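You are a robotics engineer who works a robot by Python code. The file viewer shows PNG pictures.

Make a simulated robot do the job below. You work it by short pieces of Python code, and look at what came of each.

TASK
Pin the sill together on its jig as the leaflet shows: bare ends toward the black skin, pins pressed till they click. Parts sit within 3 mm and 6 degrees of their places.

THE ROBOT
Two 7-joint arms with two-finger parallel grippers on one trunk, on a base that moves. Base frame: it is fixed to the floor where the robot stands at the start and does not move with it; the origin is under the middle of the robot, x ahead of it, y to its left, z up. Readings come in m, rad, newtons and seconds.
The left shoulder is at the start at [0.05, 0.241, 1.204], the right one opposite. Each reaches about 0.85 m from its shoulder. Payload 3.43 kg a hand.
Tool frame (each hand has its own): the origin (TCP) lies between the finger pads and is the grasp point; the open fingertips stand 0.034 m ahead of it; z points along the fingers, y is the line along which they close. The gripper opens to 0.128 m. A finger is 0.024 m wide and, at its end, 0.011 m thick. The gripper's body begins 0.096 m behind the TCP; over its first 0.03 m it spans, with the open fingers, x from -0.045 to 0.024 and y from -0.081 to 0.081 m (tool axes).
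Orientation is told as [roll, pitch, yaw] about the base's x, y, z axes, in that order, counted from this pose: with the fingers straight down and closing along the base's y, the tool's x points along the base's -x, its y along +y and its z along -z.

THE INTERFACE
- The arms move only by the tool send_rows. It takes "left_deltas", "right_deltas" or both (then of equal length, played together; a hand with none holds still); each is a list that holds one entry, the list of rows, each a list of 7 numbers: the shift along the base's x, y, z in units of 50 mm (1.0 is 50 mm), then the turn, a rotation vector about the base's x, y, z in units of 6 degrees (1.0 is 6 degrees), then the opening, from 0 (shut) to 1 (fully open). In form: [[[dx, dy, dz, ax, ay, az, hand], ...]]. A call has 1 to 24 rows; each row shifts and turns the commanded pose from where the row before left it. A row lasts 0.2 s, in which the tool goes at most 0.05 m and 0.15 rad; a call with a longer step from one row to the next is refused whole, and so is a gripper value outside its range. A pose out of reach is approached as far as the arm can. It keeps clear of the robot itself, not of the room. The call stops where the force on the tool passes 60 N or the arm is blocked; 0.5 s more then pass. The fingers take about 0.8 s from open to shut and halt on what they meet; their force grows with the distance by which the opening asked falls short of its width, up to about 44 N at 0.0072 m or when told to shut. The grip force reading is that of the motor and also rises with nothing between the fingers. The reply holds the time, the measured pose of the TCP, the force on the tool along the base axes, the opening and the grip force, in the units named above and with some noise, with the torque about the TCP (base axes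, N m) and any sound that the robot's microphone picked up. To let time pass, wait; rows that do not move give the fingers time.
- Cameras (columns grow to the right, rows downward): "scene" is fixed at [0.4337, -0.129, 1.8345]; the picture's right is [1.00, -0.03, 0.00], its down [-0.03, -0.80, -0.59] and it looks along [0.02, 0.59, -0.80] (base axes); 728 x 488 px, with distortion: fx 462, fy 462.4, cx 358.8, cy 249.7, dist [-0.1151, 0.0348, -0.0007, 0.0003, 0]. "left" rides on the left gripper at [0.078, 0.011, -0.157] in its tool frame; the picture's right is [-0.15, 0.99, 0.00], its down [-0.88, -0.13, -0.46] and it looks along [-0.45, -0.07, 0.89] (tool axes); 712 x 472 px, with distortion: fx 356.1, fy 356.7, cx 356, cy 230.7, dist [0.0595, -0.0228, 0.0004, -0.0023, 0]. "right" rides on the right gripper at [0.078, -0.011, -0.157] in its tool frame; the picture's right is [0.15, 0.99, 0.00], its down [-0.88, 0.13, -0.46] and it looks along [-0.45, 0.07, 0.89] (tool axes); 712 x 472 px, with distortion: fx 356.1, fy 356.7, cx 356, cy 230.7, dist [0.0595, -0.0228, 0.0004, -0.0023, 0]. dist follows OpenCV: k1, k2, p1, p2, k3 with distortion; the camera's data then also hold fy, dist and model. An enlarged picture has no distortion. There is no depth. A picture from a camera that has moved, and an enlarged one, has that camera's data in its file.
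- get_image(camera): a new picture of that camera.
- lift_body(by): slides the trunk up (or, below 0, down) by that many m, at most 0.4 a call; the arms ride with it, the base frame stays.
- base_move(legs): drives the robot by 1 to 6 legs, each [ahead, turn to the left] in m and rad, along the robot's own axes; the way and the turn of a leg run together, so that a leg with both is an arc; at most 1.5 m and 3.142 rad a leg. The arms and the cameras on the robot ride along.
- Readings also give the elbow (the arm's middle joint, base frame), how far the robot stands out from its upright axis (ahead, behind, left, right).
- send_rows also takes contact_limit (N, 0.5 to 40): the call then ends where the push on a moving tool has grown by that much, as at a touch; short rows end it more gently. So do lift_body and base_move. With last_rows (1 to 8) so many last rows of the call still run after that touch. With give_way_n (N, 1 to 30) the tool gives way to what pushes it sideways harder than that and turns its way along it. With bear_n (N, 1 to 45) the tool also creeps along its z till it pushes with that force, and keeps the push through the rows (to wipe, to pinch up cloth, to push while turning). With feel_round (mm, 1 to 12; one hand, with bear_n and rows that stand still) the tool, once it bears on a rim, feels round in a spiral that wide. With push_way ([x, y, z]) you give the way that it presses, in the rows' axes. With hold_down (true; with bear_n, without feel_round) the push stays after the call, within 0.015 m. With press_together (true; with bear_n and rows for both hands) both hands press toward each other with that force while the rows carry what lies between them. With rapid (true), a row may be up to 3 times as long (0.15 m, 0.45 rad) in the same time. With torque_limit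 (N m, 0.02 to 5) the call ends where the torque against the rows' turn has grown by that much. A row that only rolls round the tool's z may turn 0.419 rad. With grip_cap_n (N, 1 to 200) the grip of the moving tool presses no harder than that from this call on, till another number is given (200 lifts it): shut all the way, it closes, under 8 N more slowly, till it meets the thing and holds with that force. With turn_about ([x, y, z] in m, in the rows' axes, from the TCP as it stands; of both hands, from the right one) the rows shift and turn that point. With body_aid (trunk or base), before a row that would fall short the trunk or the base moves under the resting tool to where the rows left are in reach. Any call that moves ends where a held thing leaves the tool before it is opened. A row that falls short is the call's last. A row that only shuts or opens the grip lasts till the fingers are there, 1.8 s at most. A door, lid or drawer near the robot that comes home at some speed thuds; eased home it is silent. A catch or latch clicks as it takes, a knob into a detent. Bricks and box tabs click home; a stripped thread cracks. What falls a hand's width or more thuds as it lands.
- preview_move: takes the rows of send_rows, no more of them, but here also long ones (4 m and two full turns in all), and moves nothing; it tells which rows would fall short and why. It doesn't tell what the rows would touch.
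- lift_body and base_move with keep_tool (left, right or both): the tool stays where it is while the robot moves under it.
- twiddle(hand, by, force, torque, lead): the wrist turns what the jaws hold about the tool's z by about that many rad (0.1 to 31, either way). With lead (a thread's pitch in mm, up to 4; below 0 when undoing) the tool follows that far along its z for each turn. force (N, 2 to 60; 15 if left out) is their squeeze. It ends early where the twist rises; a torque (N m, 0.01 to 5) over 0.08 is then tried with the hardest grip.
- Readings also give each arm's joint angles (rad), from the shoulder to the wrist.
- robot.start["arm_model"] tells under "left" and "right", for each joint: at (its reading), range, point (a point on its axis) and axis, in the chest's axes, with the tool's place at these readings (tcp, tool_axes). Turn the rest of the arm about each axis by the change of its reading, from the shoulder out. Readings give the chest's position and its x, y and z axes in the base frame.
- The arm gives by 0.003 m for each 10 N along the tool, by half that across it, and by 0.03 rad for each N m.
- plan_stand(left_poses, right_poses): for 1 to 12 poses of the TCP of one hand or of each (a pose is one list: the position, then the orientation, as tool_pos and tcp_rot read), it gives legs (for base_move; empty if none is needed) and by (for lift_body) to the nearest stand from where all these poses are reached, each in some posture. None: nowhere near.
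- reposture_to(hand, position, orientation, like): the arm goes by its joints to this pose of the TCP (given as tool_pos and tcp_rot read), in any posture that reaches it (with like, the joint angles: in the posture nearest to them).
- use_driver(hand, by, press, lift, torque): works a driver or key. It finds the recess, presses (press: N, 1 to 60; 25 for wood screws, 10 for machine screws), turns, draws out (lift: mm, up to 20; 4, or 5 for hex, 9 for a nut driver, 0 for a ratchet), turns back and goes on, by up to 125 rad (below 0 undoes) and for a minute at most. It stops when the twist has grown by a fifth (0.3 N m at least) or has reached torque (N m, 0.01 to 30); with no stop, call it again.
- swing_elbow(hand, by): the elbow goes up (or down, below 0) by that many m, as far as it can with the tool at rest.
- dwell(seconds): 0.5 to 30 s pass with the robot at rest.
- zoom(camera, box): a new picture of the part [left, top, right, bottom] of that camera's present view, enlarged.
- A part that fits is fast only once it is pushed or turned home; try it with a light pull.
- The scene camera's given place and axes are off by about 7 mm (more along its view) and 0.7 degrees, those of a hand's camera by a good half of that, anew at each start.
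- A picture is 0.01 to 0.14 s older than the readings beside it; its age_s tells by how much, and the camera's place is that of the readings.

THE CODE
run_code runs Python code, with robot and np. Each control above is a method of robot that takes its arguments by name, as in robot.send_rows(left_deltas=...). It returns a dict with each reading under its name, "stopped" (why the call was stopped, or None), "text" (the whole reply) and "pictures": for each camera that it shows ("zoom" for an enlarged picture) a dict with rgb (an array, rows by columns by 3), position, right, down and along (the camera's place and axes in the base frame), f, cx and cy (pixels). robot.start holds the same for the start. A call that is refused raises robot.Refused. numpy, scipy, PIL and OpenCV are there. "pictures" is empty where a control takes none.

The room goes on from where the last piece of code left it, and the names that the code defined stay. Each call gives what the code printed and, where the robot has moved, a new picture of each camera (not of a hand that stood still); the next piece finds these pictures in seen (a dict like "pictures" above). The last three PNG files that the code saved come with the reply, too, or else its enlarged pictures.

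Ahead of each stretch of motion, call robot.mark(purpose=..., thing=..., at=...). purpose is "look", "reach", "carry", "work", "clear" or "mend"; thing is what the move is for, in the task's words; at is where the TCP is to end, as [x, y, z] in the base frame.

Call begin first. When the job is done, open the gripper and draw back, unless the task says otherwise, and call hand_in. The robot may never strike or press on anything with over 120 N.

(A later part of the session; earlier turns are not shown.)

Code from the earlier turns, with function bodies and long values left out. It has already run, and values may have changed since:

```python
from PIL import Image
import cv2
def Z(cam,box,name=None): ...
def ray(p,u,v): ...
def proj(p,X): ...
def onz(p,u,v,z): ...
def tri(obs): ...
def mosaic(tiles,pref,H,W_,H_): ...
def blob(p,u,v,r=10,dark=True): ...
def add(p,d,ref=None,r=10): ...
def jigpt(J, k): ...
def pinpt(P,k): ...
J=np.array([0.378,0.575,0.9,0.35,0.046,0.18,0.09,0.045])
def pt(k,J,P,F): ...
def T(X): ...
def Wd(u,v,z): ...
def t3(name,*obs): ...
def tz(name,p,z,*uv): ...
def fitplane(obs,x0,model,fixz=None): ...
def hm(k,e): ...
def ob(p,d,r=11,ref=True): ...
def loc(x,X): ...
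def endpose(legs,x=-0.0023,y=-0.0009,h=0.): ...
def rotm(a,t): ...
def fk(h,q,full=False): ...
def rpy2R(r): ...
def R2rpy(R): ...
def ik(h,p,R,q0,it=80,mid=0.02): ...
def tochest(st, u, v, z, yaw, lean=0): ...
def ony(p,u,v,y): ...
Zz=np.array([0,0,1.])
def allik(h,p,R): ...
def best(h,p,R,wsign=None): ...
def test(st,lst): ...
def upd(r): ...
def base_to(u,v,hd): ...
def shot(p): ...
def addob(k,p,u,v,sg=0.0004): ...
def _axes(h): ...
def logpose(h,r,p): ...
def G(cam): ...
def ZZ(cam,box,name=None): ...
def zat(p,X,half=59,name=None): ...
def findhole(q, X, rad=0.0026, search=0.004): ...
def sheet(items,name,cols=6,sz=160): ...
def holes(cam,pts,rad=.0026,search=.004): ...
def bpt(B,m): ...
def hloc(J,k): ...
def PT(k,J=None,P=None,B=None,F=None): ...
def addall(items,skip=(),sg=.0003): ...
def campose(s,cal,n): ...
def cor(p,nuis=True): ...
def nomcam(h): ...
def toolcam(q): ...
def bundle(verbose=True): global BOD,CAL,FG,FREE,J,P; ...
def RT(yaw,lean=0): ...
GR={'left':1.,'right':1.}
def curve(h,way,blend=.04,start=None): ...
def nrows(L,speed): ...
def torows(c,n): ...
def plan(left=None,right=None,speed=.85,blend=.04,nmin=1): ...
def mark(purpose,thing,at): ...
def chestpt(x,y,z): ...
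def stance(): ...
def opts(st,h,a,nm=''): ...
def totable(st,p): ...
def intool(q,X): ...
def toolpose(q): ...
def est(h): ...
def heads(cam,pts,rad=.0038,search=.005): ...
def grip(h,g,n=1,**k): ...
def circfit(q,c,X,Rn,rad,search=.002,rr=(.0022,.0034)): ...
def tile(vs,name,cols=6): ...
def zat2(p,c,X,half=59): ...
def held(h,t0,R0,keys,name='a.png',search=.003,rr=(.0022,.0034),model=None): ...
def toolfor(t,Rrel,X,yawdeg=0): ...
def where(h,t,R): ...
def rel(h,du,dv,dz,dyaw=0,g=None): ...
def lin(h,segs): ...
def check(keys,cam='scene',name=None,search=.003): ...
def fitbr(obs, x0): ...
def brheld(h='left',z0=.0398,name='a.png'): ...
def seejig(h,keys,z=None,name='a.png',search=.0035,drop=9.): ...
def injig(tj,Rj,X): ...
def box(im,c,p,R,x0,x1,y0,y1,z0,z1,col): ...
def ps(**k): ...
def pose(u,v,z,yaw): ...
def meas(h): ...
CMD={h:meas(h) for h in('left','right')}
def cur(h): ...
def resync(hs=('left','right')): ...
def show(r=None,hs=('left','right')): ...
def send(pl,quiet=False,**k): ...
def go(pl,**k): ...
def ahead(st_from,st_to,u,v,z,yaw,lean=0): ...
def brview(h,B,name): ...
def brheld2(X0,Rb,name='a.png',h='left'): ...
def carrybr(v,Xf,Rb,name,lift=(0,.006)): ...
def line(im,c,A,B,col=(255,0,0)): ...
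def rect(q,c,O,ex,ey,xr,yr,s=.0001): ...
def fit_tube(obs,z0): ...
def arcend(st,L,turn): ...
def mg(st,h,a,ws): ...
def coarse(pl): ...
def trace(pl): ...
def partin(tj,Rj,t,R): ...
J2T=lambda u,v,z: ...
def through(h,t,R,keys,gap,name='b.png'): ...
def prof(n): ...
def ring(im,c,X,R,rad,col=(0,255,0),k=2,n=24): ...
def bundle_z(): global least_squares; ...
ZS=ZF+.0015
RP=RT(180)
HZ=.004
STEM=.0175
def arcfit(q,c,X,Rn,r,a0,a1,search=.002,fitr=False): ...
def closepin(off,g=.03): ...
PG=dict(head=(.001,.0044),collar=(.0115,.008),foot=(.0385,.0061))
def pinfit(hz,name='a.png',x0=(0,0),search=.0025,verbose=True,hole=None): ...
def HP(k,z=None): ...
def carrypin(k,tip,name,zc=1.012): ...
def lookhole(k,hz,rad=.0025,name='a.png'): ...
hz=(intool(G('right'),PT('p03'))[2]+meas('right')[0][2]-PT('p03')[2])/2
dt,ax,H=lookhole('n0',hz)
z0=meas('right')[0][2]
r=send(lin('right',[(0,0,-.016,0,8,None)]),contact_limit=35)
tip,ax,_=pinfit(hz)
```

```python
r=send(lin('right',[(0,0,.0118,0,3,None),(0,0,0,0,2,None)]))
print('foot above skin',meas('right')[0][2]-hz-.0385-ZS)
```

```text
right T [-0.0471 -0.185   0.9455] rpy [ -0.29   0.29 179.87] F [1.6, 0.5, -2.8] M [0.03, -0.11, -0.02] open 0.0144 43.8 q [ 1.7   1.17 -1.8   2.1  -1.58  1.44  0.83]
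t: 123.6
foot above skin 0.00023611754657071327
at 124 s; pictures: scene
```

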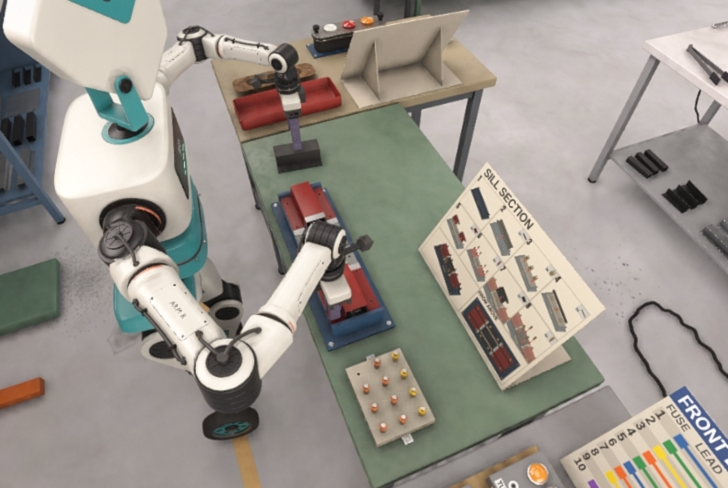

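```python
CMD['right']=(meas('right')[0]+[0,0,.0018],CMD['right'][1])
def fetchpin(pk,name,prev,unload=0.):
    p,R=cur('right');gp=PT(pk)+[0,0,HZ]
    mark('clear',prev,p+[0,0,.04+unload])
    rows=([[0,0,unload/.05/2,0,0,0,GR['right']]]*2 if unload else [])+[[0,0,0,0,0,0,.21]]
    r=upd(robot.send_rows(right_deltas=[rows]));GR['right']=.21
    CMD['right']=(.5*(p+[0,0,unload]+meas('right')[0]),R);p,R=cur('right')
    print('released at',T(meas('right')[0]),r['right_opening'],r['right_ft_force'],[l for l in r['text'].split('\n') if 'heard' in l])
    assert r['right_opening']>.02 and not r['stopped']
    mark('reach',name,gp)
    r=go(plan(right=[(np.r_[p[:2],1.0],None,.21),(np.r_[gp[:2],.985],RP,.24),(gp,None,None)],blend=.022,speed=.9))
    hz=(intool(G('right'),PT(pk))[2]+meas('right')[0][2]-PT(pk)[2])/2
    tip,ax,_=pinfit(hz,'b.png',search=.004)
    return hz,tip,ax
def takepin(pk,hk,name,hz,tip,ax,rad=.0025):
    c=tip-ax*.04;assert np.hypot(*c[:2])<.004 and np.hypot(*ax[:2])<.06,(c,ax)
    r=closepin([0,c[1]*.9]);assert .0125<r['right_opening']<.017
    hz=(2*hz+intool(G('right'),PT(pk))[2]+meas('right')[0][2]-PT(pk)[2])/4
    tip,ax,_=pinfit(hz,None)
    tip=np.array([tip[0]*.7,0,tip[2]])
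    r=carrypin(hk,tip,name);assert not r['stopped'] and r['right_opening']>.0125
    dt,ax,H=lookhole(hk,hz,rad)
    return hz,dt,ax,H
OVER=.0095
def presspin(name,hz,dt):
    p,R=cur('right');tot=-dt[2]+STEM+OVER
    mark('work',name,p+[0,0,dt[2]-STEM])
    pl=lin('right',[(dt[0],dt[1],-.004,0,1,None),(0,0,-.015,0,3,None),(0,0,-(tot-.019),0,6,None)])
    r=send(pl,contact_limit=34)
    if not r['stopped']: CMD['right']=(p+Wd(dt[0],dt[1],-tot)-Wd(0,0,0),R)
    gap=meas('right')[0][2]-hz-.0385-ZS;un=meas('right')[0][2]-CMD['right'][0][2]
    print('foot above skin mm',round(gap*1000,1),'overtravel mm',round(un*1000,1))
    return r,un
hz,tip,ax=fetchpin('p13','the second copper pin','the first copper pin')
hz,dt,ax,H=takepin('p13','f1','the second copper pin',hz,tip,ax)
ZZ('scene',[305,255,405,322],'c.png');
```

```text
released at [-0.0477 -0.1854  0.9475] 0.0276 [0.5, -0.9, 0.0] []
right T [-0.0011 -0.3293  0.9158] rpy [   0.23   -0.29 -179.84] F [0.1, 0.0, -1.1] M [0.02, 0.0, -0.01] open 0.0302 0.1 q [ 1.59  1.25 -1.78  1.65 -1.58  1.39  0.31]
t: 126.5
{'head': ([0.42, 0.03, 4.06], 12.0), 'foot': ([0.98, -0.36, 41.56], 7.8)} tilt [ 0.9 -0.6] tip [ 1.25 -0.54 59.06] 
right T [-0.0012 -0.3291  0.9157] rpy [   0.23   -0.29 -179.84] F [0.6, -0.5, -0.3] M [0.01, -0.02, -0.03] open 0.0145 42.1 q [ 1.59  1.25 -1.78  1.65 -1.58  1.39  0.31]
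t: 127.6
{'head': ([0.3, 0.41, 4.02], 12.1), 'foot': ([1.03, -0.43, 41.52], 9.6)} tilt [ 1.1 -1.3] tip [ 1.37 -0.82 59.01] 
right T [ 0.0479 -0.095   0.969 ] rpy [  0.    -0.17 179.87] F [-0.2, 0.4, 0.5] M [-0.01, -0.02, 0.02] open 0.0145 42.4 q [ 1.69  0.73 -1.73  1.74 -1.49  1.48  0.9 ]
t: 130.0
{'head': ([0.08, 0.36, 4.02], 15.1), 'foot': ([1.14, -0.37, 41.52], 9.6)} tilt [ 1.6 -1.1] tip [ 1.64 -0.71 59.01] hole [ 0.06  0.68 66.07] 10.1
expected [-0.6  0.4 66.1] tip to hole (u,v,z) mm [-1.6  -1.39 -7.06]
at 130 s; pictures: scene, right, b.png, a.png, c.png
```

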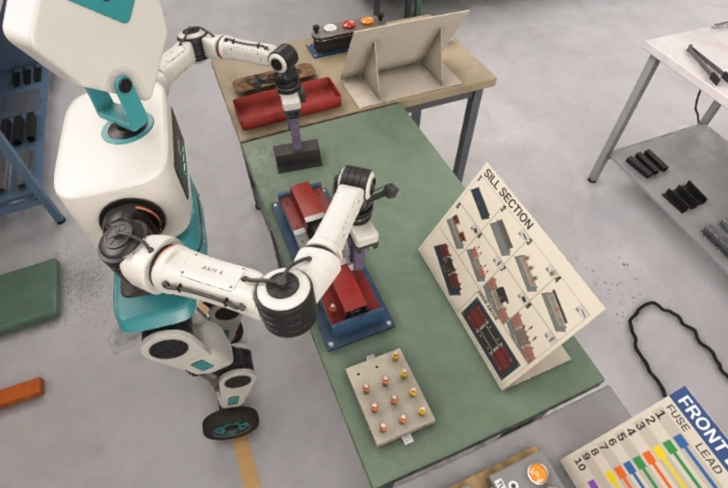

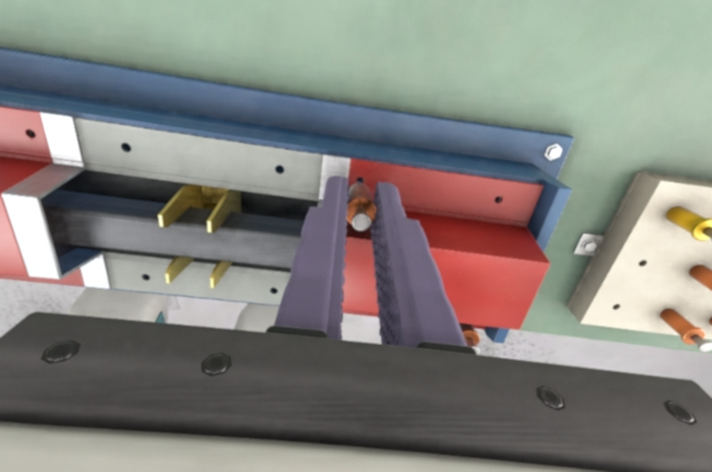

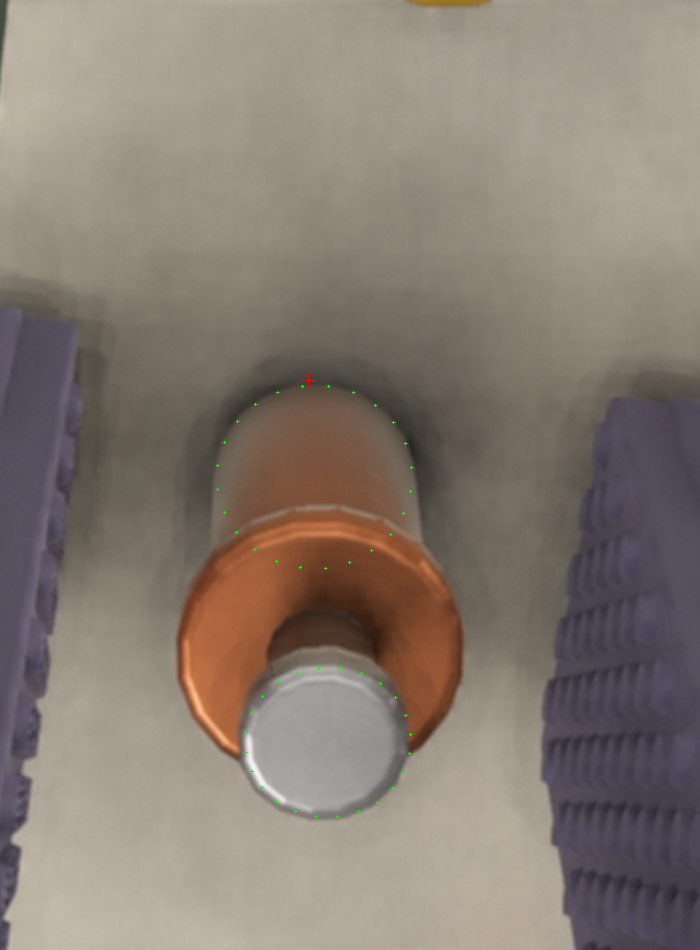

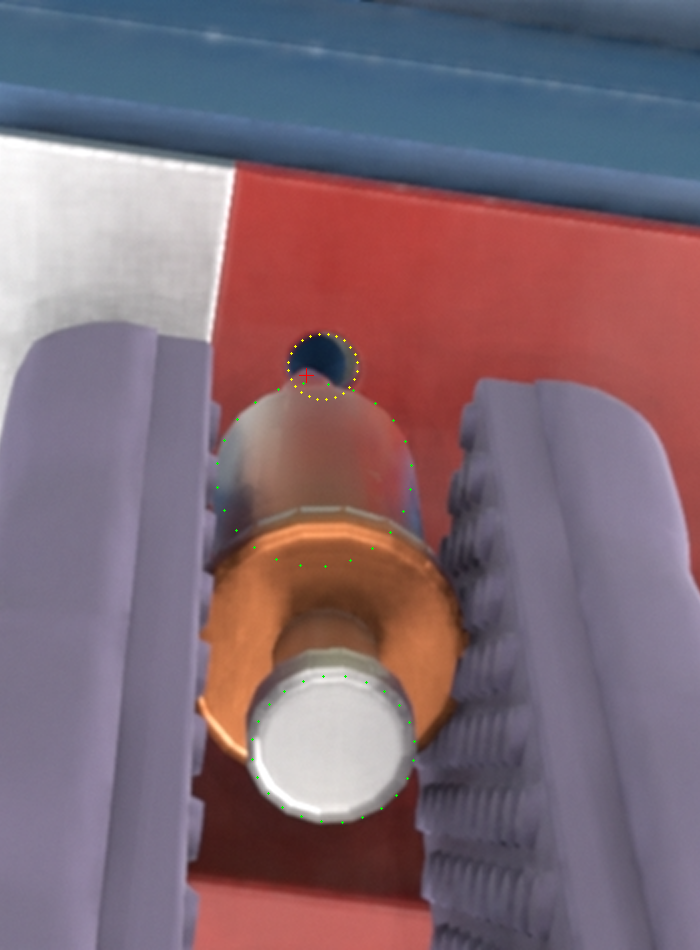

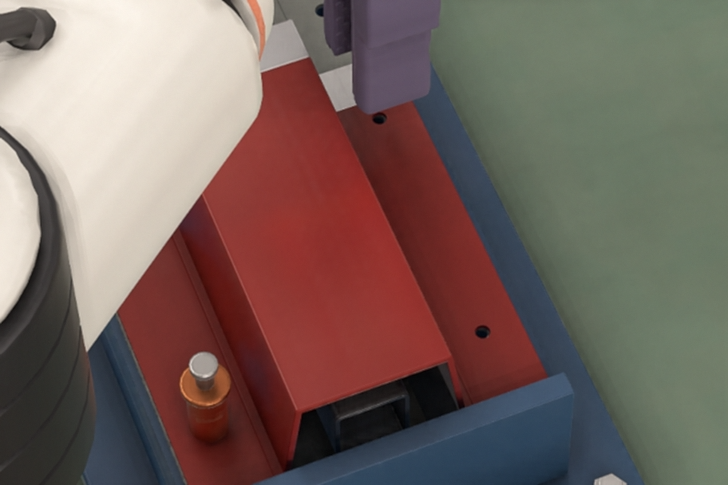

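```python
def aim(dt,ax):
    # aim the middle of the stem, not its very tip
    return dt+rotm(Zz,-J[3])@RP@np.r_[ax[:2]*.006,0]
r,un=presspin('the second copper pin',hz,aim(dt,ax))
tip,ax,_=pinfit(hz)
```

```text
right T [ 0.0456 -0.0951  0.9456] rpy [  0.29   0.23 179.98] F [-0.2, -1.8, 19.5] M [-0.11, 0.0, -0.04] open 0.0145 42.7 q [ 1.67  0.73 -1.78  1.74 -1.52  1.42  0.91]
t: 132.3 | heard: snap
foot above skin mm 1.4 overtravel mm 10.2
{'head': ([0.08, 0.52, 4.02], 15.3), 'foot': ([0.8, -0.6, 41.52], 8.4)} tilt [ 1.1 -1.7] tip [ 1.14 -1.12 59.  ]
at 132 s; pictures: scene, right, a.png
```

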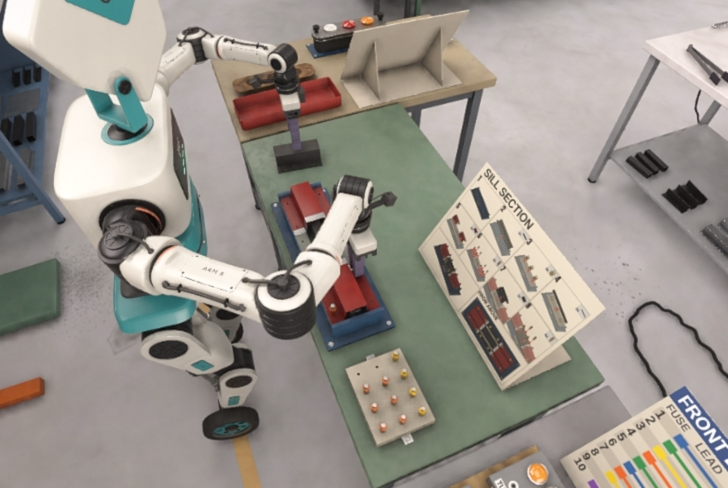

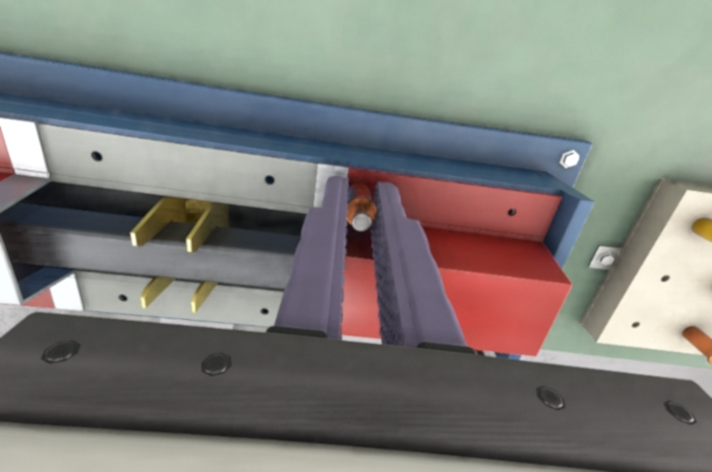

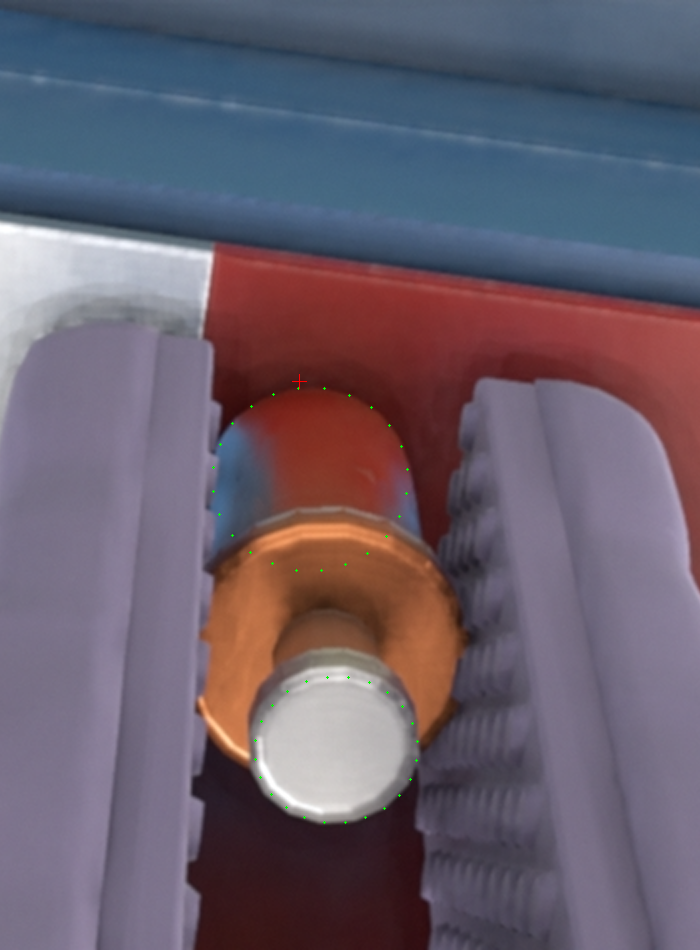

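```python
def cycle(pk,hk,name,prev,un,rad=.0025):
    hz,tip,ax=fetchpin(pk,name,prev,unload=un-.0005)
    hz=(hz+HZ)/2
    return takepin(pk,hk,name,hz,tip,ax,rad)
hz,dt,ax,H=cycle('p02','n1','the third copper pin','the second copper pin',un)
```

```text
released at [ 0.0453 -0.0968  0.9453] 0.0273 [0.2, 0.0, -0.5] []
right T [-0.0451 -0.3746  0.916 ] rpy [   0.17   -0.34 -179.9 ] F [0.4, 0.0, -0.2] M [-0.03, -0.03, -0.01] open 0.0305 0.2 q [ 1.58  1.41 -1.76  1.7  -1.59  1.4   0.19]
t: 136.5
{'head': ([0.42, -0.98, 4.49], 11.3), 'foot': ([0.82, -1.2, 41.99], 6.6)} tilt [ 0.6 -0.3] tip [ 1.   -1.3  59.49] 
right T [-0.0445 -0.3724  0.9153] rpy [   0.29   -0.34 -179.9 ] F [0.5, 0.5, 0.0] M [-0.02, 0.0, 0.05] open 0.0141 42.5 q [ 1.58  1.41 -1.76  1.7  -1.6   1.4   0.2 ]
t: 137.7
{'head': ([-0.32, 0.13, 4.62], 10.7), 'foot': ([0.08, 0.3, 42.12], 6.5)} tilt [0.6 0.3] tip [ 0.26  0.38 59.62] 
right T [-0.0475 -0.094   0.9697] rpy [   0.06    0.11 -179.96] F [0.2, 0.3, -0.1] M [0.0, 0.0, 0.01] open 0.0141 42.0 q [ 1.73  0.92 -1.75  2.14 -1.52  1.48  1.12]
t: 140.4
{'head': ([-0.2, 0.13, 4.62], 14.6), 'foot': ([0.3, 0.3, 42.12], 7.5)} tilt [0.8 0.3] tip [ 0.54  0.38 59.62] hole [ 1.13  1.1  67.41] 10.0
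expected [ 0.7  0.9 67.4] tip to hole (u,v,z) mm [ 0.61 -0.72 -7.79]
at 140 s; pictures: scene, right, b.png, a.png
```

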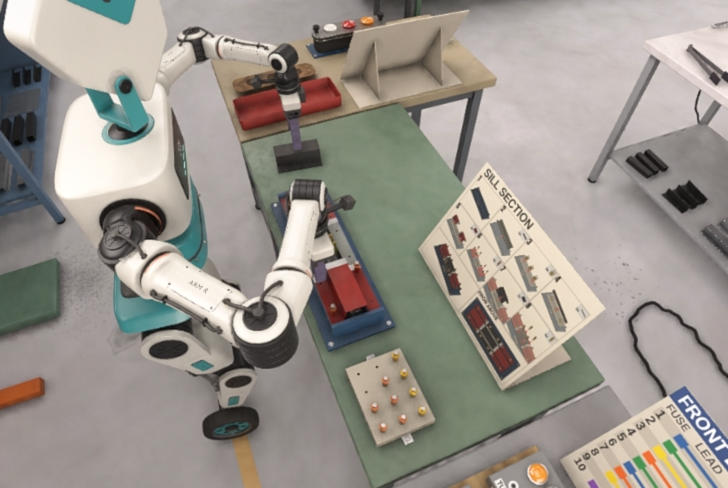

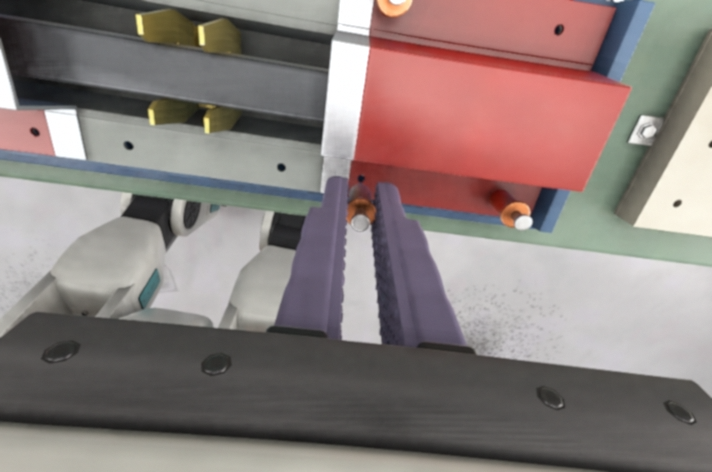

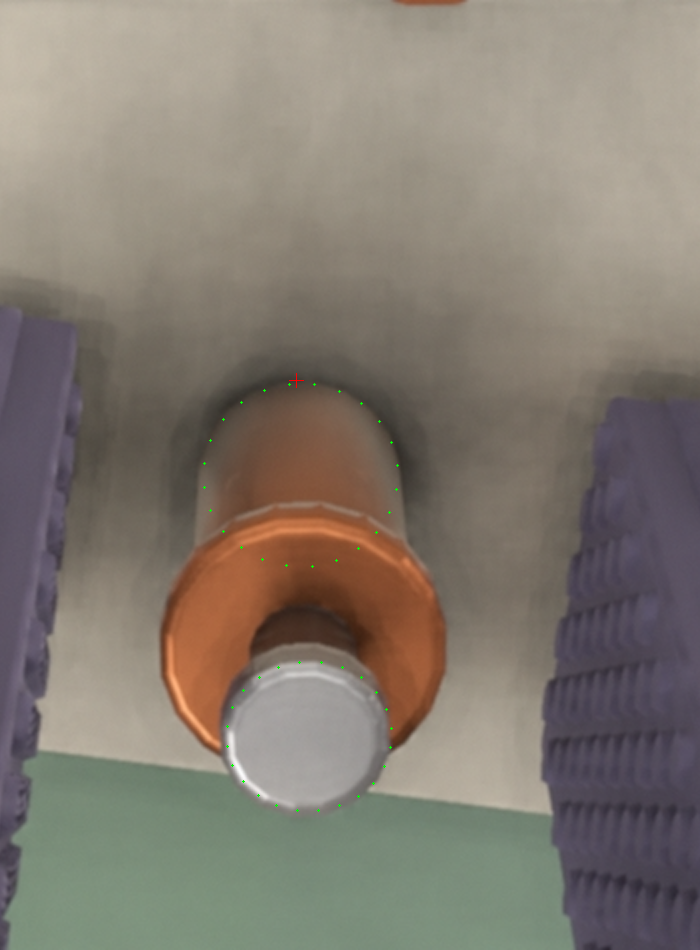

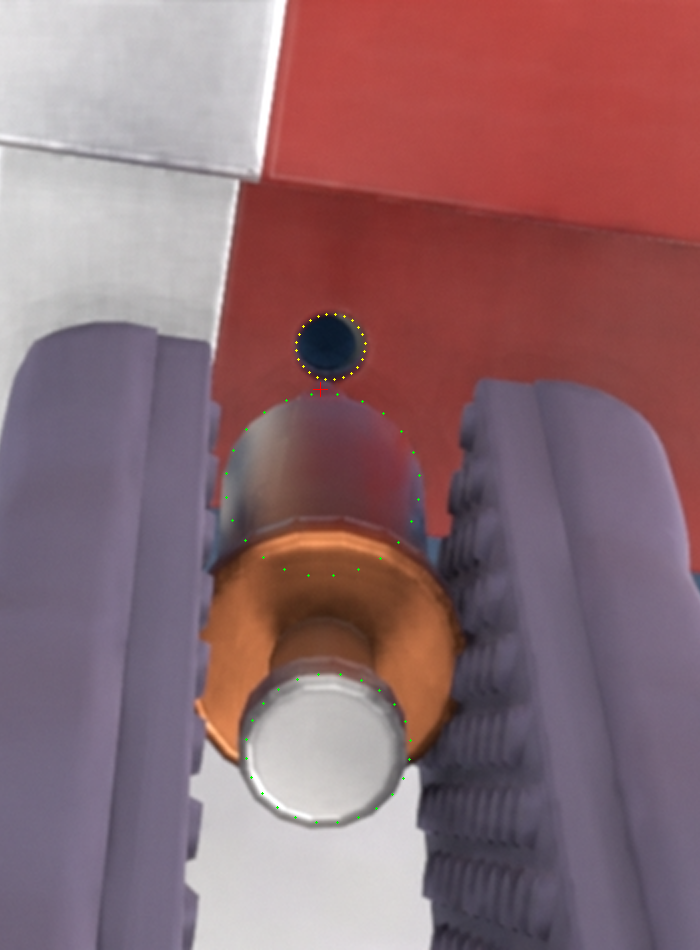

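```python
SN=['n0','f1']
def pressok(hk,name,hz,dt,ax,H):
    assert H[2]>7 and np.hypot(*dt[:2])<.004
    r,un=presspin(name,hz,aim(dt,ax))
    assert 'snap' in r['text'] and not r['stopped'] and meas('right')[0][2]<.9475,'no snap'
    SN.append(hk);return un
un=pressok('n1','the third copper pin',hz,dt,ax,H)
hz,dt,ax,H=cycle('p12','f0','the fourth copper pin','the third copper pin',un)
```

```text
right T [-0.0463 -0.0945  0.9474] rpy [   0.34    0.46 -179.9 ] F [-2.2, -4.0, 24.5] M [-0.09, 0.04, -0.08] open 0.0141 42.5 q [ 1.7   0.91 -1.8   2.13 -1.58  1.42  1.12]
t: 142.7 | heard: snap
foot above skin mm 2.6 overtravel mm 12.1
released at [-0.0472 -0.0948  0.9477] 0.0274 [0.2, 0.2, -0.1] []
right T [ 0.0007 -0.373   0.9165] rpy [  0.23   0.11 179.93] F [0.0, -1.0, 0.5] M [0.02, 0.02, 0.0] open 0.0305 0.2 q [ 1.56  1.27 -1.76  1.53 -1.57  1.38  0.17]
t: 146.6
{'head': ([-0.75, 0.37, 4.44], 12.1), 'foot': ([-0.47, 0.09, 41.94], 7.8)} tilt [ 0.4 -0.4] tip [-0.34 -0.04 59.44] 
right T [ 0.0007 -0.373   0.9166] rpy [  0.23   0.11 179.93] F [-0.9, -0.3, -0.4] M [-0.02, 0.01, 0.01] open 0.0142 42.8 q [ 1.56  1.27 -1.76  1.53 -1.57  1.38  0.17]
t: 147.8
{'head': ([-0.88, 0.13, 4.63], 11.1), 'foot': ([-0.54, 0.24, 42.13], 8.3)} tilt [0.5 0.2] tip [-0.38  0.3  59.63] 
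right T [ 0.0461 -0.1847  0.9699] rpy [ -0.11   0.23 179.87] F [0.2, 0.1, 0.6] M [-0.02, 0.0, 0.0] open 0.0142 42.1 q [ 1.66  0.93 -1.7   1.71 -1.52  1.51  0.68]
t: 150.0
{'head': ([-1.16, 0.08, 4.63], 16.8), 'foot': ([-0.43, 0.24, 42.13], 8.3)} tilt [1.1 0.3] tip [-0.09  0.32 59.62] hole [ 0.14  1.59 66.5 ] 10.8
expected [ 0.3  0.2 66.5] tip to hole (u,v,z) mm [ 0.26 -1.25 -6.88]
at 150 s; pictures: scene, right, b.png, a.png
```

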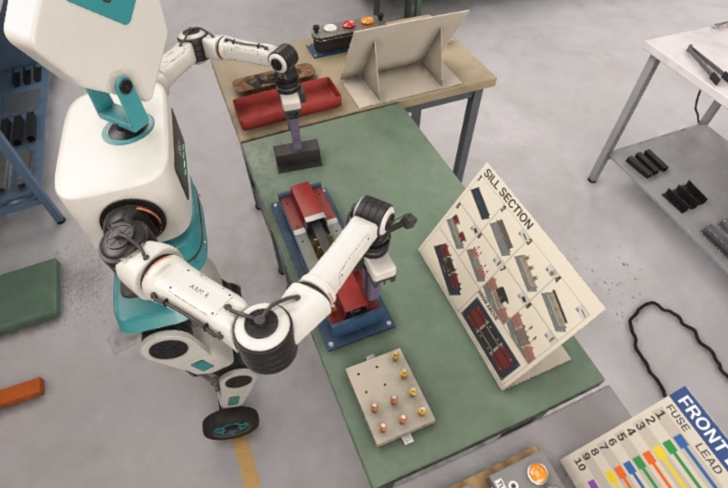

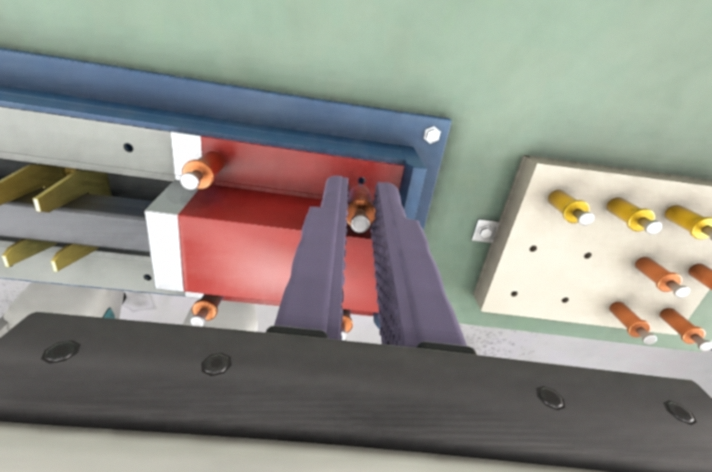

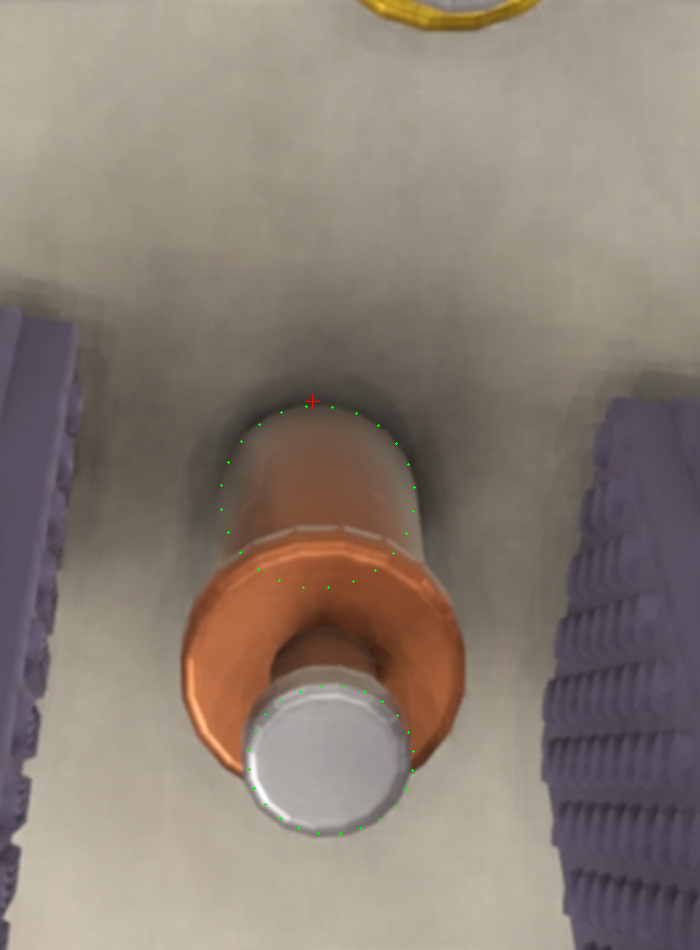

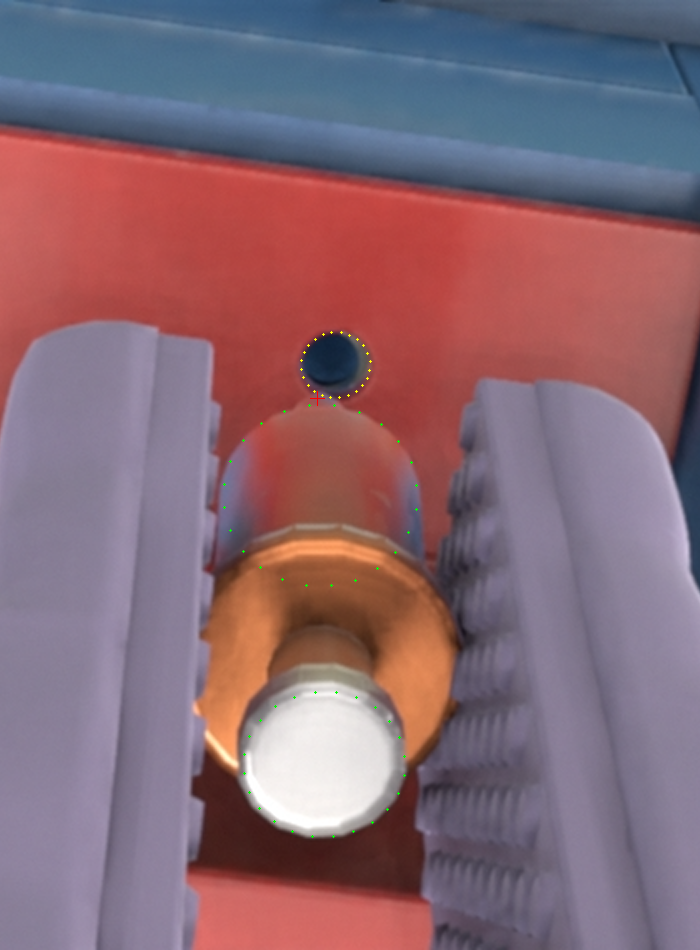

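```python
def pinview(cam,keys,name,k=1.5):
    p=G(cam);vs=[]
    for kk in keys:
        X=HP(kk);q=zat(p,X+[0,0,.02],45)
        if q is None: continue
        im=q['rgb'].copy();c=cor(q)
        for dz,rad in[(.0375,.0044),(.027,.008),(0,.006)]: ring(im,c,X+[0,0,dz],np.eye(3),rad,k=1)
        u,v=proj(c,X+[0,0,.02])[0];M=np.float32([[1,0,200-u],[0,1,200-v]]);t=cv2.warpAffine(im,M,(400,400));cv2.putText(t,kk,(3,14),0,.5,(255,255,0),1);vs.append(t)
    tile(vs,name,4)
pinview('right',['f1','n1'],'c.png')
```

```text
at 150 s; pictures: c.png
```

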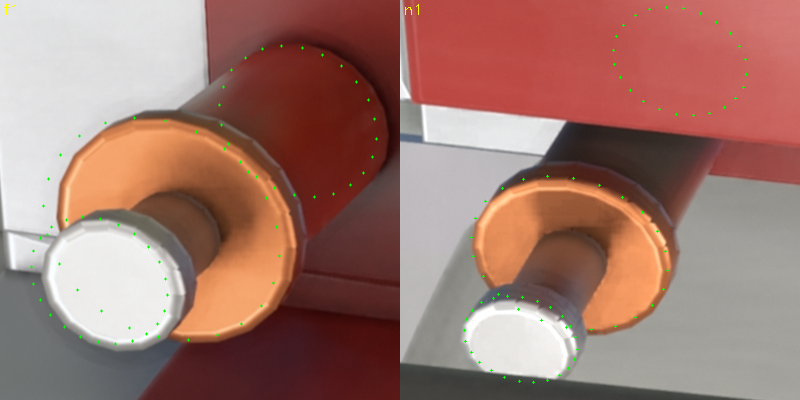

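```python
def pressok(hk,name,hz,dt,ax,H):
    assert H[2]>7 and np.hypot(*dt[:2])<.004
    r,un=presspin(name,hz,aim(dt,ax))
    assert 'snap' in r['text'] and not r['stopped'] and meas('right')[0][2]<.9485,'no snap'
    SN.append(hk);return float(np.clip(un,.009,.0115))
un=pressok('f0','the fourth copper pin',hz,dt+[0,.0003,0],ax,H)
hz,dt,ax,H=cycle('p01','n5','the fifth copper pin','the fourth copper pin',un)
```

```text
right T [ 0.0474 -0.1852  0.9471] rpy [  0.11   0.4  179.81] F [-3.2, -1.8, 20.2] M [-0.12, 0.09, 0.02] open 0.0135 38.1 q [ 1.62  0.93 -1.71  1.7  -1.56  1.46  0.68]
t: 152.4 | heard: snap
foot above skin mm 2.3 overtravel mm 10.8
released at [ 0.0475 -0.1867  0.9465] 0.0264 [0.0, -0.5, 0.3] []
right T [-0.0448 -0.4184  0.9161] rpy [ -0.29   0.   179.81] F [-0.7, 0.0, 0.3] M [-0.01, 0.01, 0.0] open 0.0302 0.1 q [ 1.52  1.42 -1.68  1.55 -1.57  1.4   0.04]
t: 155.7
{'head': ([-0.64, -1.31, 3.99], 11.3), 'foot': ([-0.47, -1.31, 41.49], 8.2)} tilt [0.3 0. ] tip [-0.39 -1.31 58.99] 
right T [-0.0424 -0.4162  0.9146] rpy [ -0.17   0.   179.81] F [-0.4, -0.3, 0.8] M [-0.04, 0.0, -0.04] open 0.0144 42.5 q [ 1.51  1.42 -1.68  1.56 -1.57  1.4   0.04]
t: 156.6
{'head': ([-1.49, -0.09, 4.2], 10.6), 'foot': ([-1.21, 0.52, 41.7], 9.0)} tilt [0.4 0.9] tip [-1.08  0.81 59.19] 
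right T [-0.0462  0.1864  0.97  ] rpy [   0.11   -0.29 -179.62] F [0.4, 0.2, -0.2] M [0.03, 0.0, -0.02] open 0.0144 41.9 q [ 1.67  0.   -1.66  1.67 -1.48  1.47  1.56]
t: 160.7
{'head': ([-1.72, -0.26, 4.2], 14.4), 'foot': ([-1.1, 0.58, 41.7], 7.9)} tilt [0.9 1.3] tip [-0.81  0.97 59.19] hole [ 0.76  2.15 66.76] 10.1
expected [-0.6  0.9 66.8] tip to hole (u,v,z) mm [ 1.54 -1.19 -7.57]
at 161 s; pictures: scene, right, b.png, a.png
```

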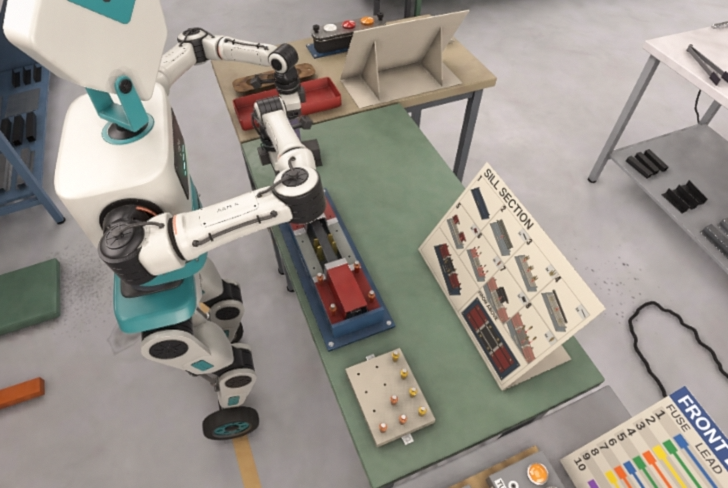

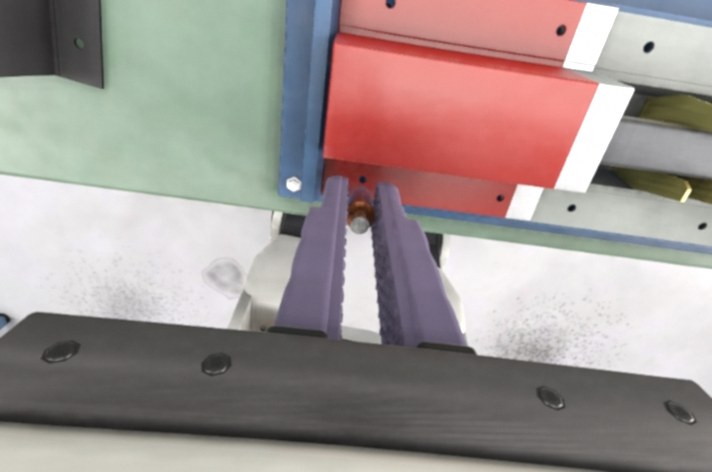

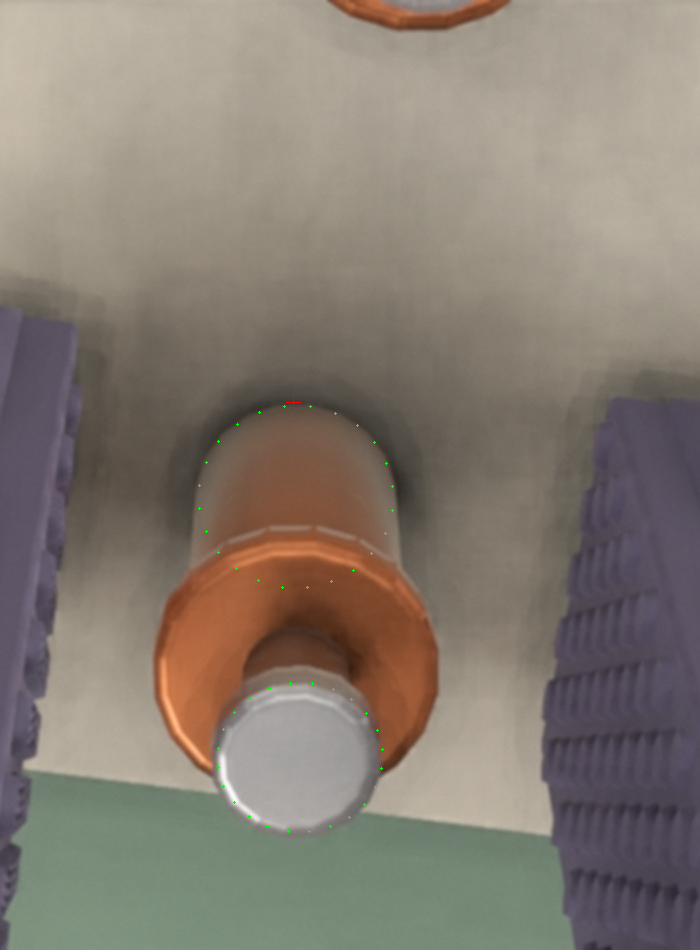

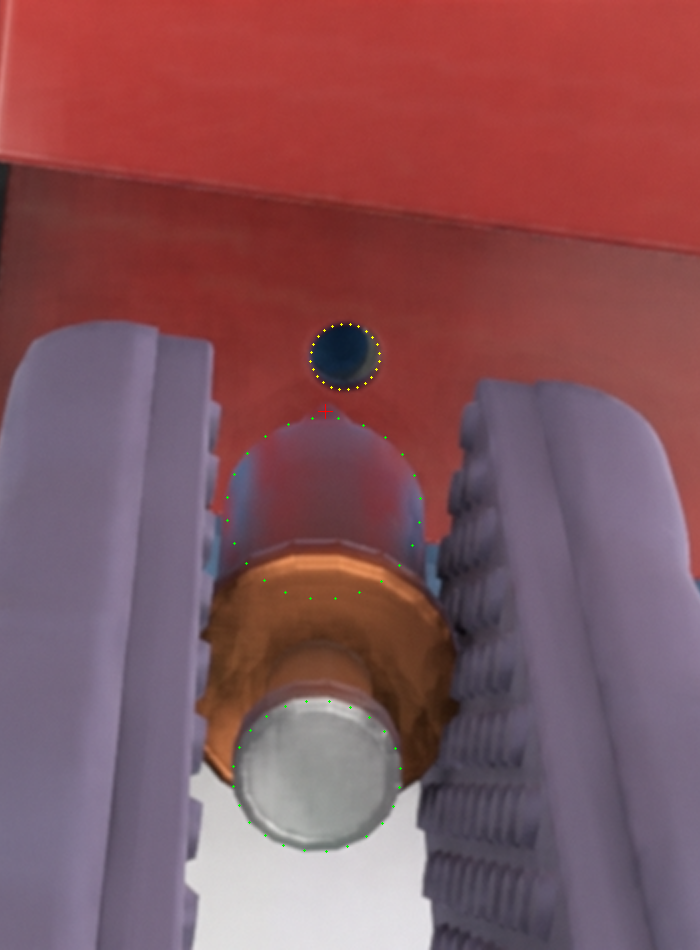

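```python
un=pressok('n5','the fifth copper pin',hz,dt+[0,.0003,0],ax,H)
hz,dt,ax,H=cycle('p11','f4','the sixth copper pin','the fifth copper pin',un)
pinview('scene',['n0','f0','n1','f1'],'c.png')
```

```text
right T [-0.0457  0.1851  0.9458] rpy [   0.11    0.   -179.62] F [-0.3, -3.8, 23.7] M [-0.12, 0.01, 0.0] open 0.0144 42.1 q [ 1.63 -0.   -1.7   1.66 -1.52  1.44  1.56]
t: 162.9 | heard: snap
foot above skin mm 1.4 overtravel mm 10.5
released at [-0.0456  0.1852  0.9458] 0.0273 [-0.3, 0.4, 0.0] []
right T [-0.0009 -0.4152  0.9159] rpy [  -0.29    0.34 -179.73] F [0.2, -0.4, 0.0] M [0.01, 0.01, 0.05] open 0.0306 0.0 q [ 1.5   1.28 -1.67  1.4  -1.56  1.4   0.01]
t: 168.0
{'head': ([-0.53, 1.32, 4.66], 12.2), 'foot': ([-0.08, 1.26, 42.16], 8.3)} tilt [ 0.7 -0.1] tip [ 0.13  1.24 59.66] 
right T [ 0.0002 -0.4178  0.9154] rpy [  -0.29    0.34 -179.73] F [0.3, 0.6, 0.5] M [-0.01, 0.02, 0.02] open 0.0144 42.0 q [ 1.5   1.28 -1.67  1.39 -1.56  1.4   0.01]
t: 168.7
{'head': ([-1.16, 0.08, 4.67], 11.3), 'foot': ([-0.76, -0.26, 42.17], 9.5)} tilt [ 0.6 -0.5] tip [-0.58 -0.42 59.66] 
right T [0.0469 0.0955 0.9703] rpy [   0.06    0.11 -179.67] F [0.3, 0.3, 0.2] M [-0.02, -0.03, 0.04] open 0.0144 42.8 q [ 1.59  0.22 -1.6   1.53 -1.55  1.55  1.21]
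t: 172.3
{'head': ([-1.21, 0.08, 4.67], 13.0), 'foot': ([-0.65, -0.2, 42.17], 8.6)} tilt [ 0.9 -0.4] tip [-0.39 -0.33 59.66] hole [ 0.1   0.66 66.72] 10.5
expected [-0.5  0.5 66.7] tip to hole (u,v,z) mm [ 0.51 -1.   -7.06]
at 172 s; pictures: scene, right, b.png, a.png, c.png
```

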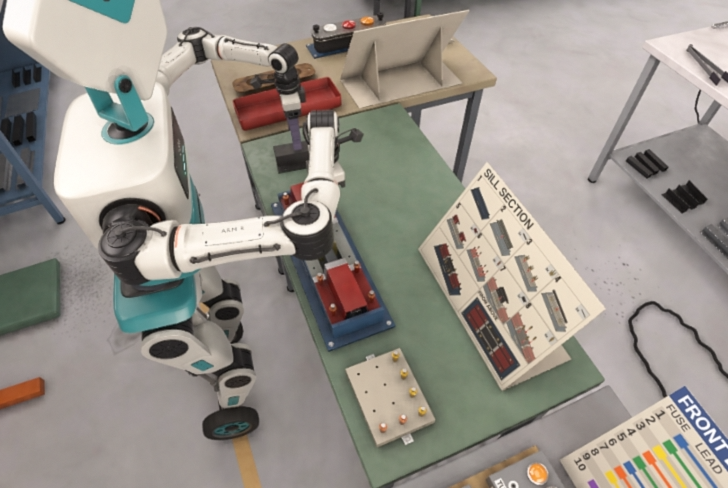

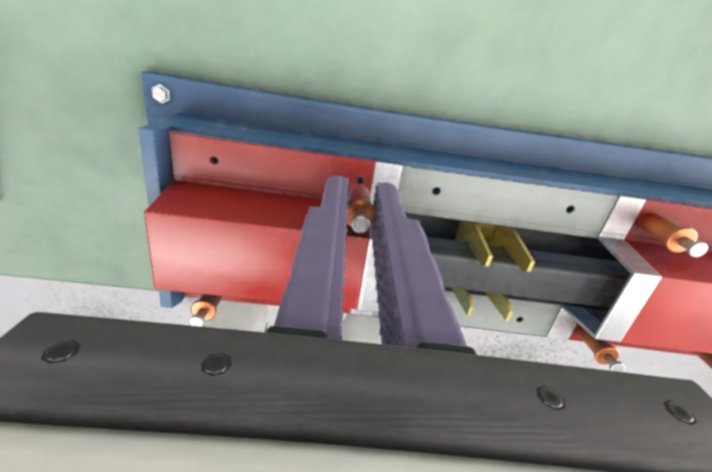

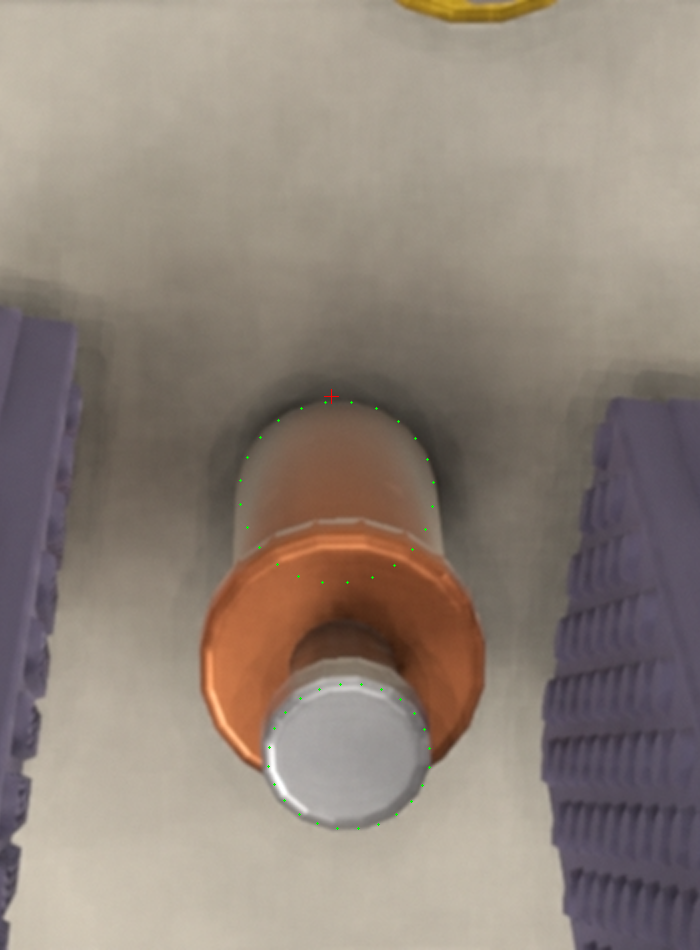

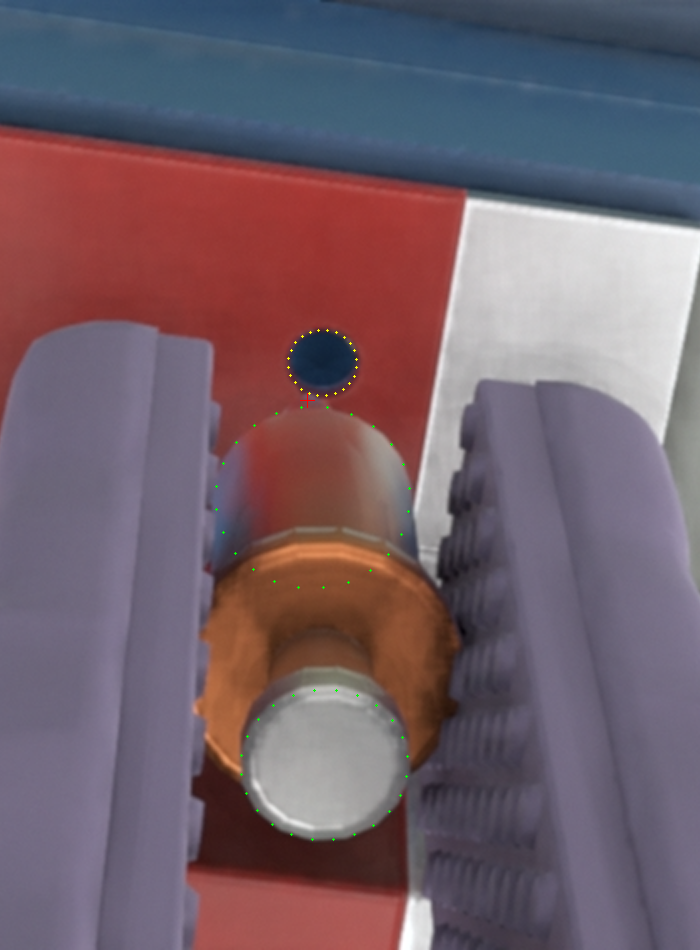

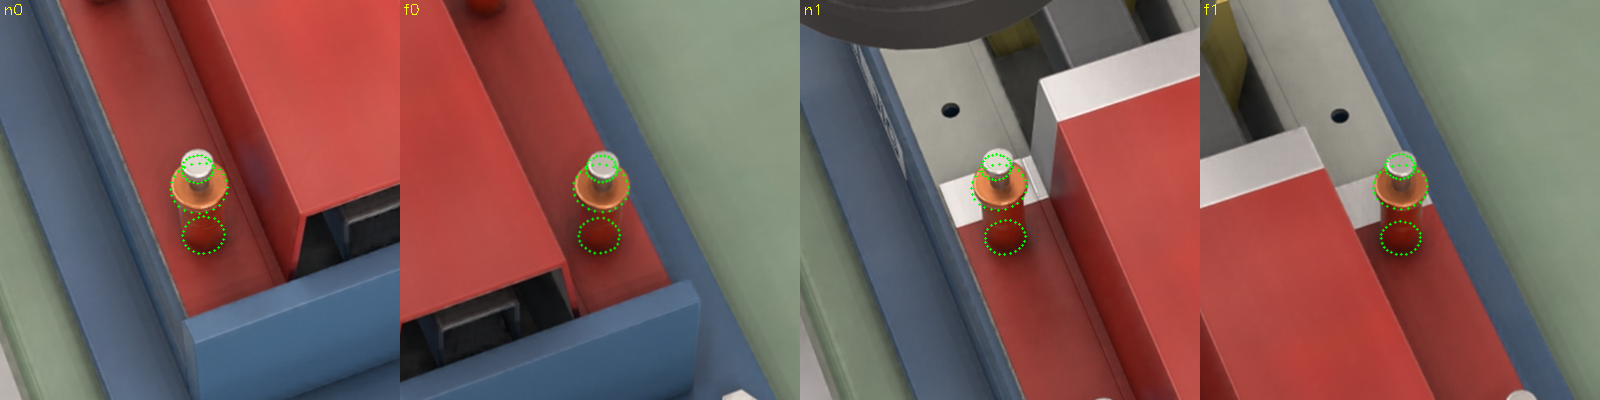

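```python
un=pressok('f4','the sixth copper pin',hz,dt,ax,H)
hz,dt,ax,H=cycle('p00','n4','the seventh copper pin','the sixth copper pin',un)
```

```text
right T [0.0475 0.0959 0.9458] rpy [  -0.11    0.52 -179.67] F [-1.1, -1.1, 19.3] M [-0.07, 0.02, 0.0] open 0.0138 40.5 q [ 1.55  0.22 -1.63  1.53 -1.59  1.51  1.21]
t: 174.6 | heard: snap
foot above skin mm 1.0 overtravel mm 9.5
released at [0.0479 0.0934 0.9463] 0.0268 [0.1, 0.7, -0.3] []
right T [-0.0431 -0.4607  0.9157] rpy [  0.06  -0.06 179.98] F [-0.7, -0.6, 0.2] M [-0.03, 0.0, 0.04] open 0.0299 0.0 q [ 1.41  1.4  -1.56  1.4  -1.57  1.42 -0.1 ]
t: 179.6
{'head': ([-1.65, 0.98, 3.97], 10.8), 'foot': ([-1.42, 0.87, 41.47], 5.6)} tilt [ 0.3 -0.2] tip [-1.32  0.82 58.97] 
right T [-0.0421 -0.4611  0.9153] rpy [  0.06  -0.06 179.87] F [-0.5, -0.2, 0.5] M [-0.01, 0.04, -0.01] open 0.0145 43.6 q [ 1.4   1.4  -1.56  1.39 -1.57  1.42 -0.1 ]
t: 180.7
{'head': ([-2.5, 0.3, 4.26], 9.3), 'foot': ([-2.33, -0.32, 41.76], 6.0)} tilt [ 0.3 -0.9] tip [-2.25 -0.6  59.26] 
right T [-0.0452  0.0957  0.9693] rpy [  0.06  -0.06 179.87] F [1.1, 0.3, 0.1] M [0.01, 0.01, -0.03] open 0.0145 44.3 q [ 1.53  0.3  -1.54  1.91 -1.6   1.6   1.51]
t: 184.5
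{'head': ([-2.5, 0.41, 4.26], 9.5), 'foot': ([-2.11, -0.26, 41.76], 8.4)} tilt [ 0.6 -1. ] tip [-1.93 -0.57 59.26] hole [-0.2   0.73 66.72] 9.9
expected [-1.2 -0.1 66.7] tip to hole (u,v,z) mm [ 1.72 -1.31 -7.47]
at 185 s; pictures: scene, right, b.png, a.png
```

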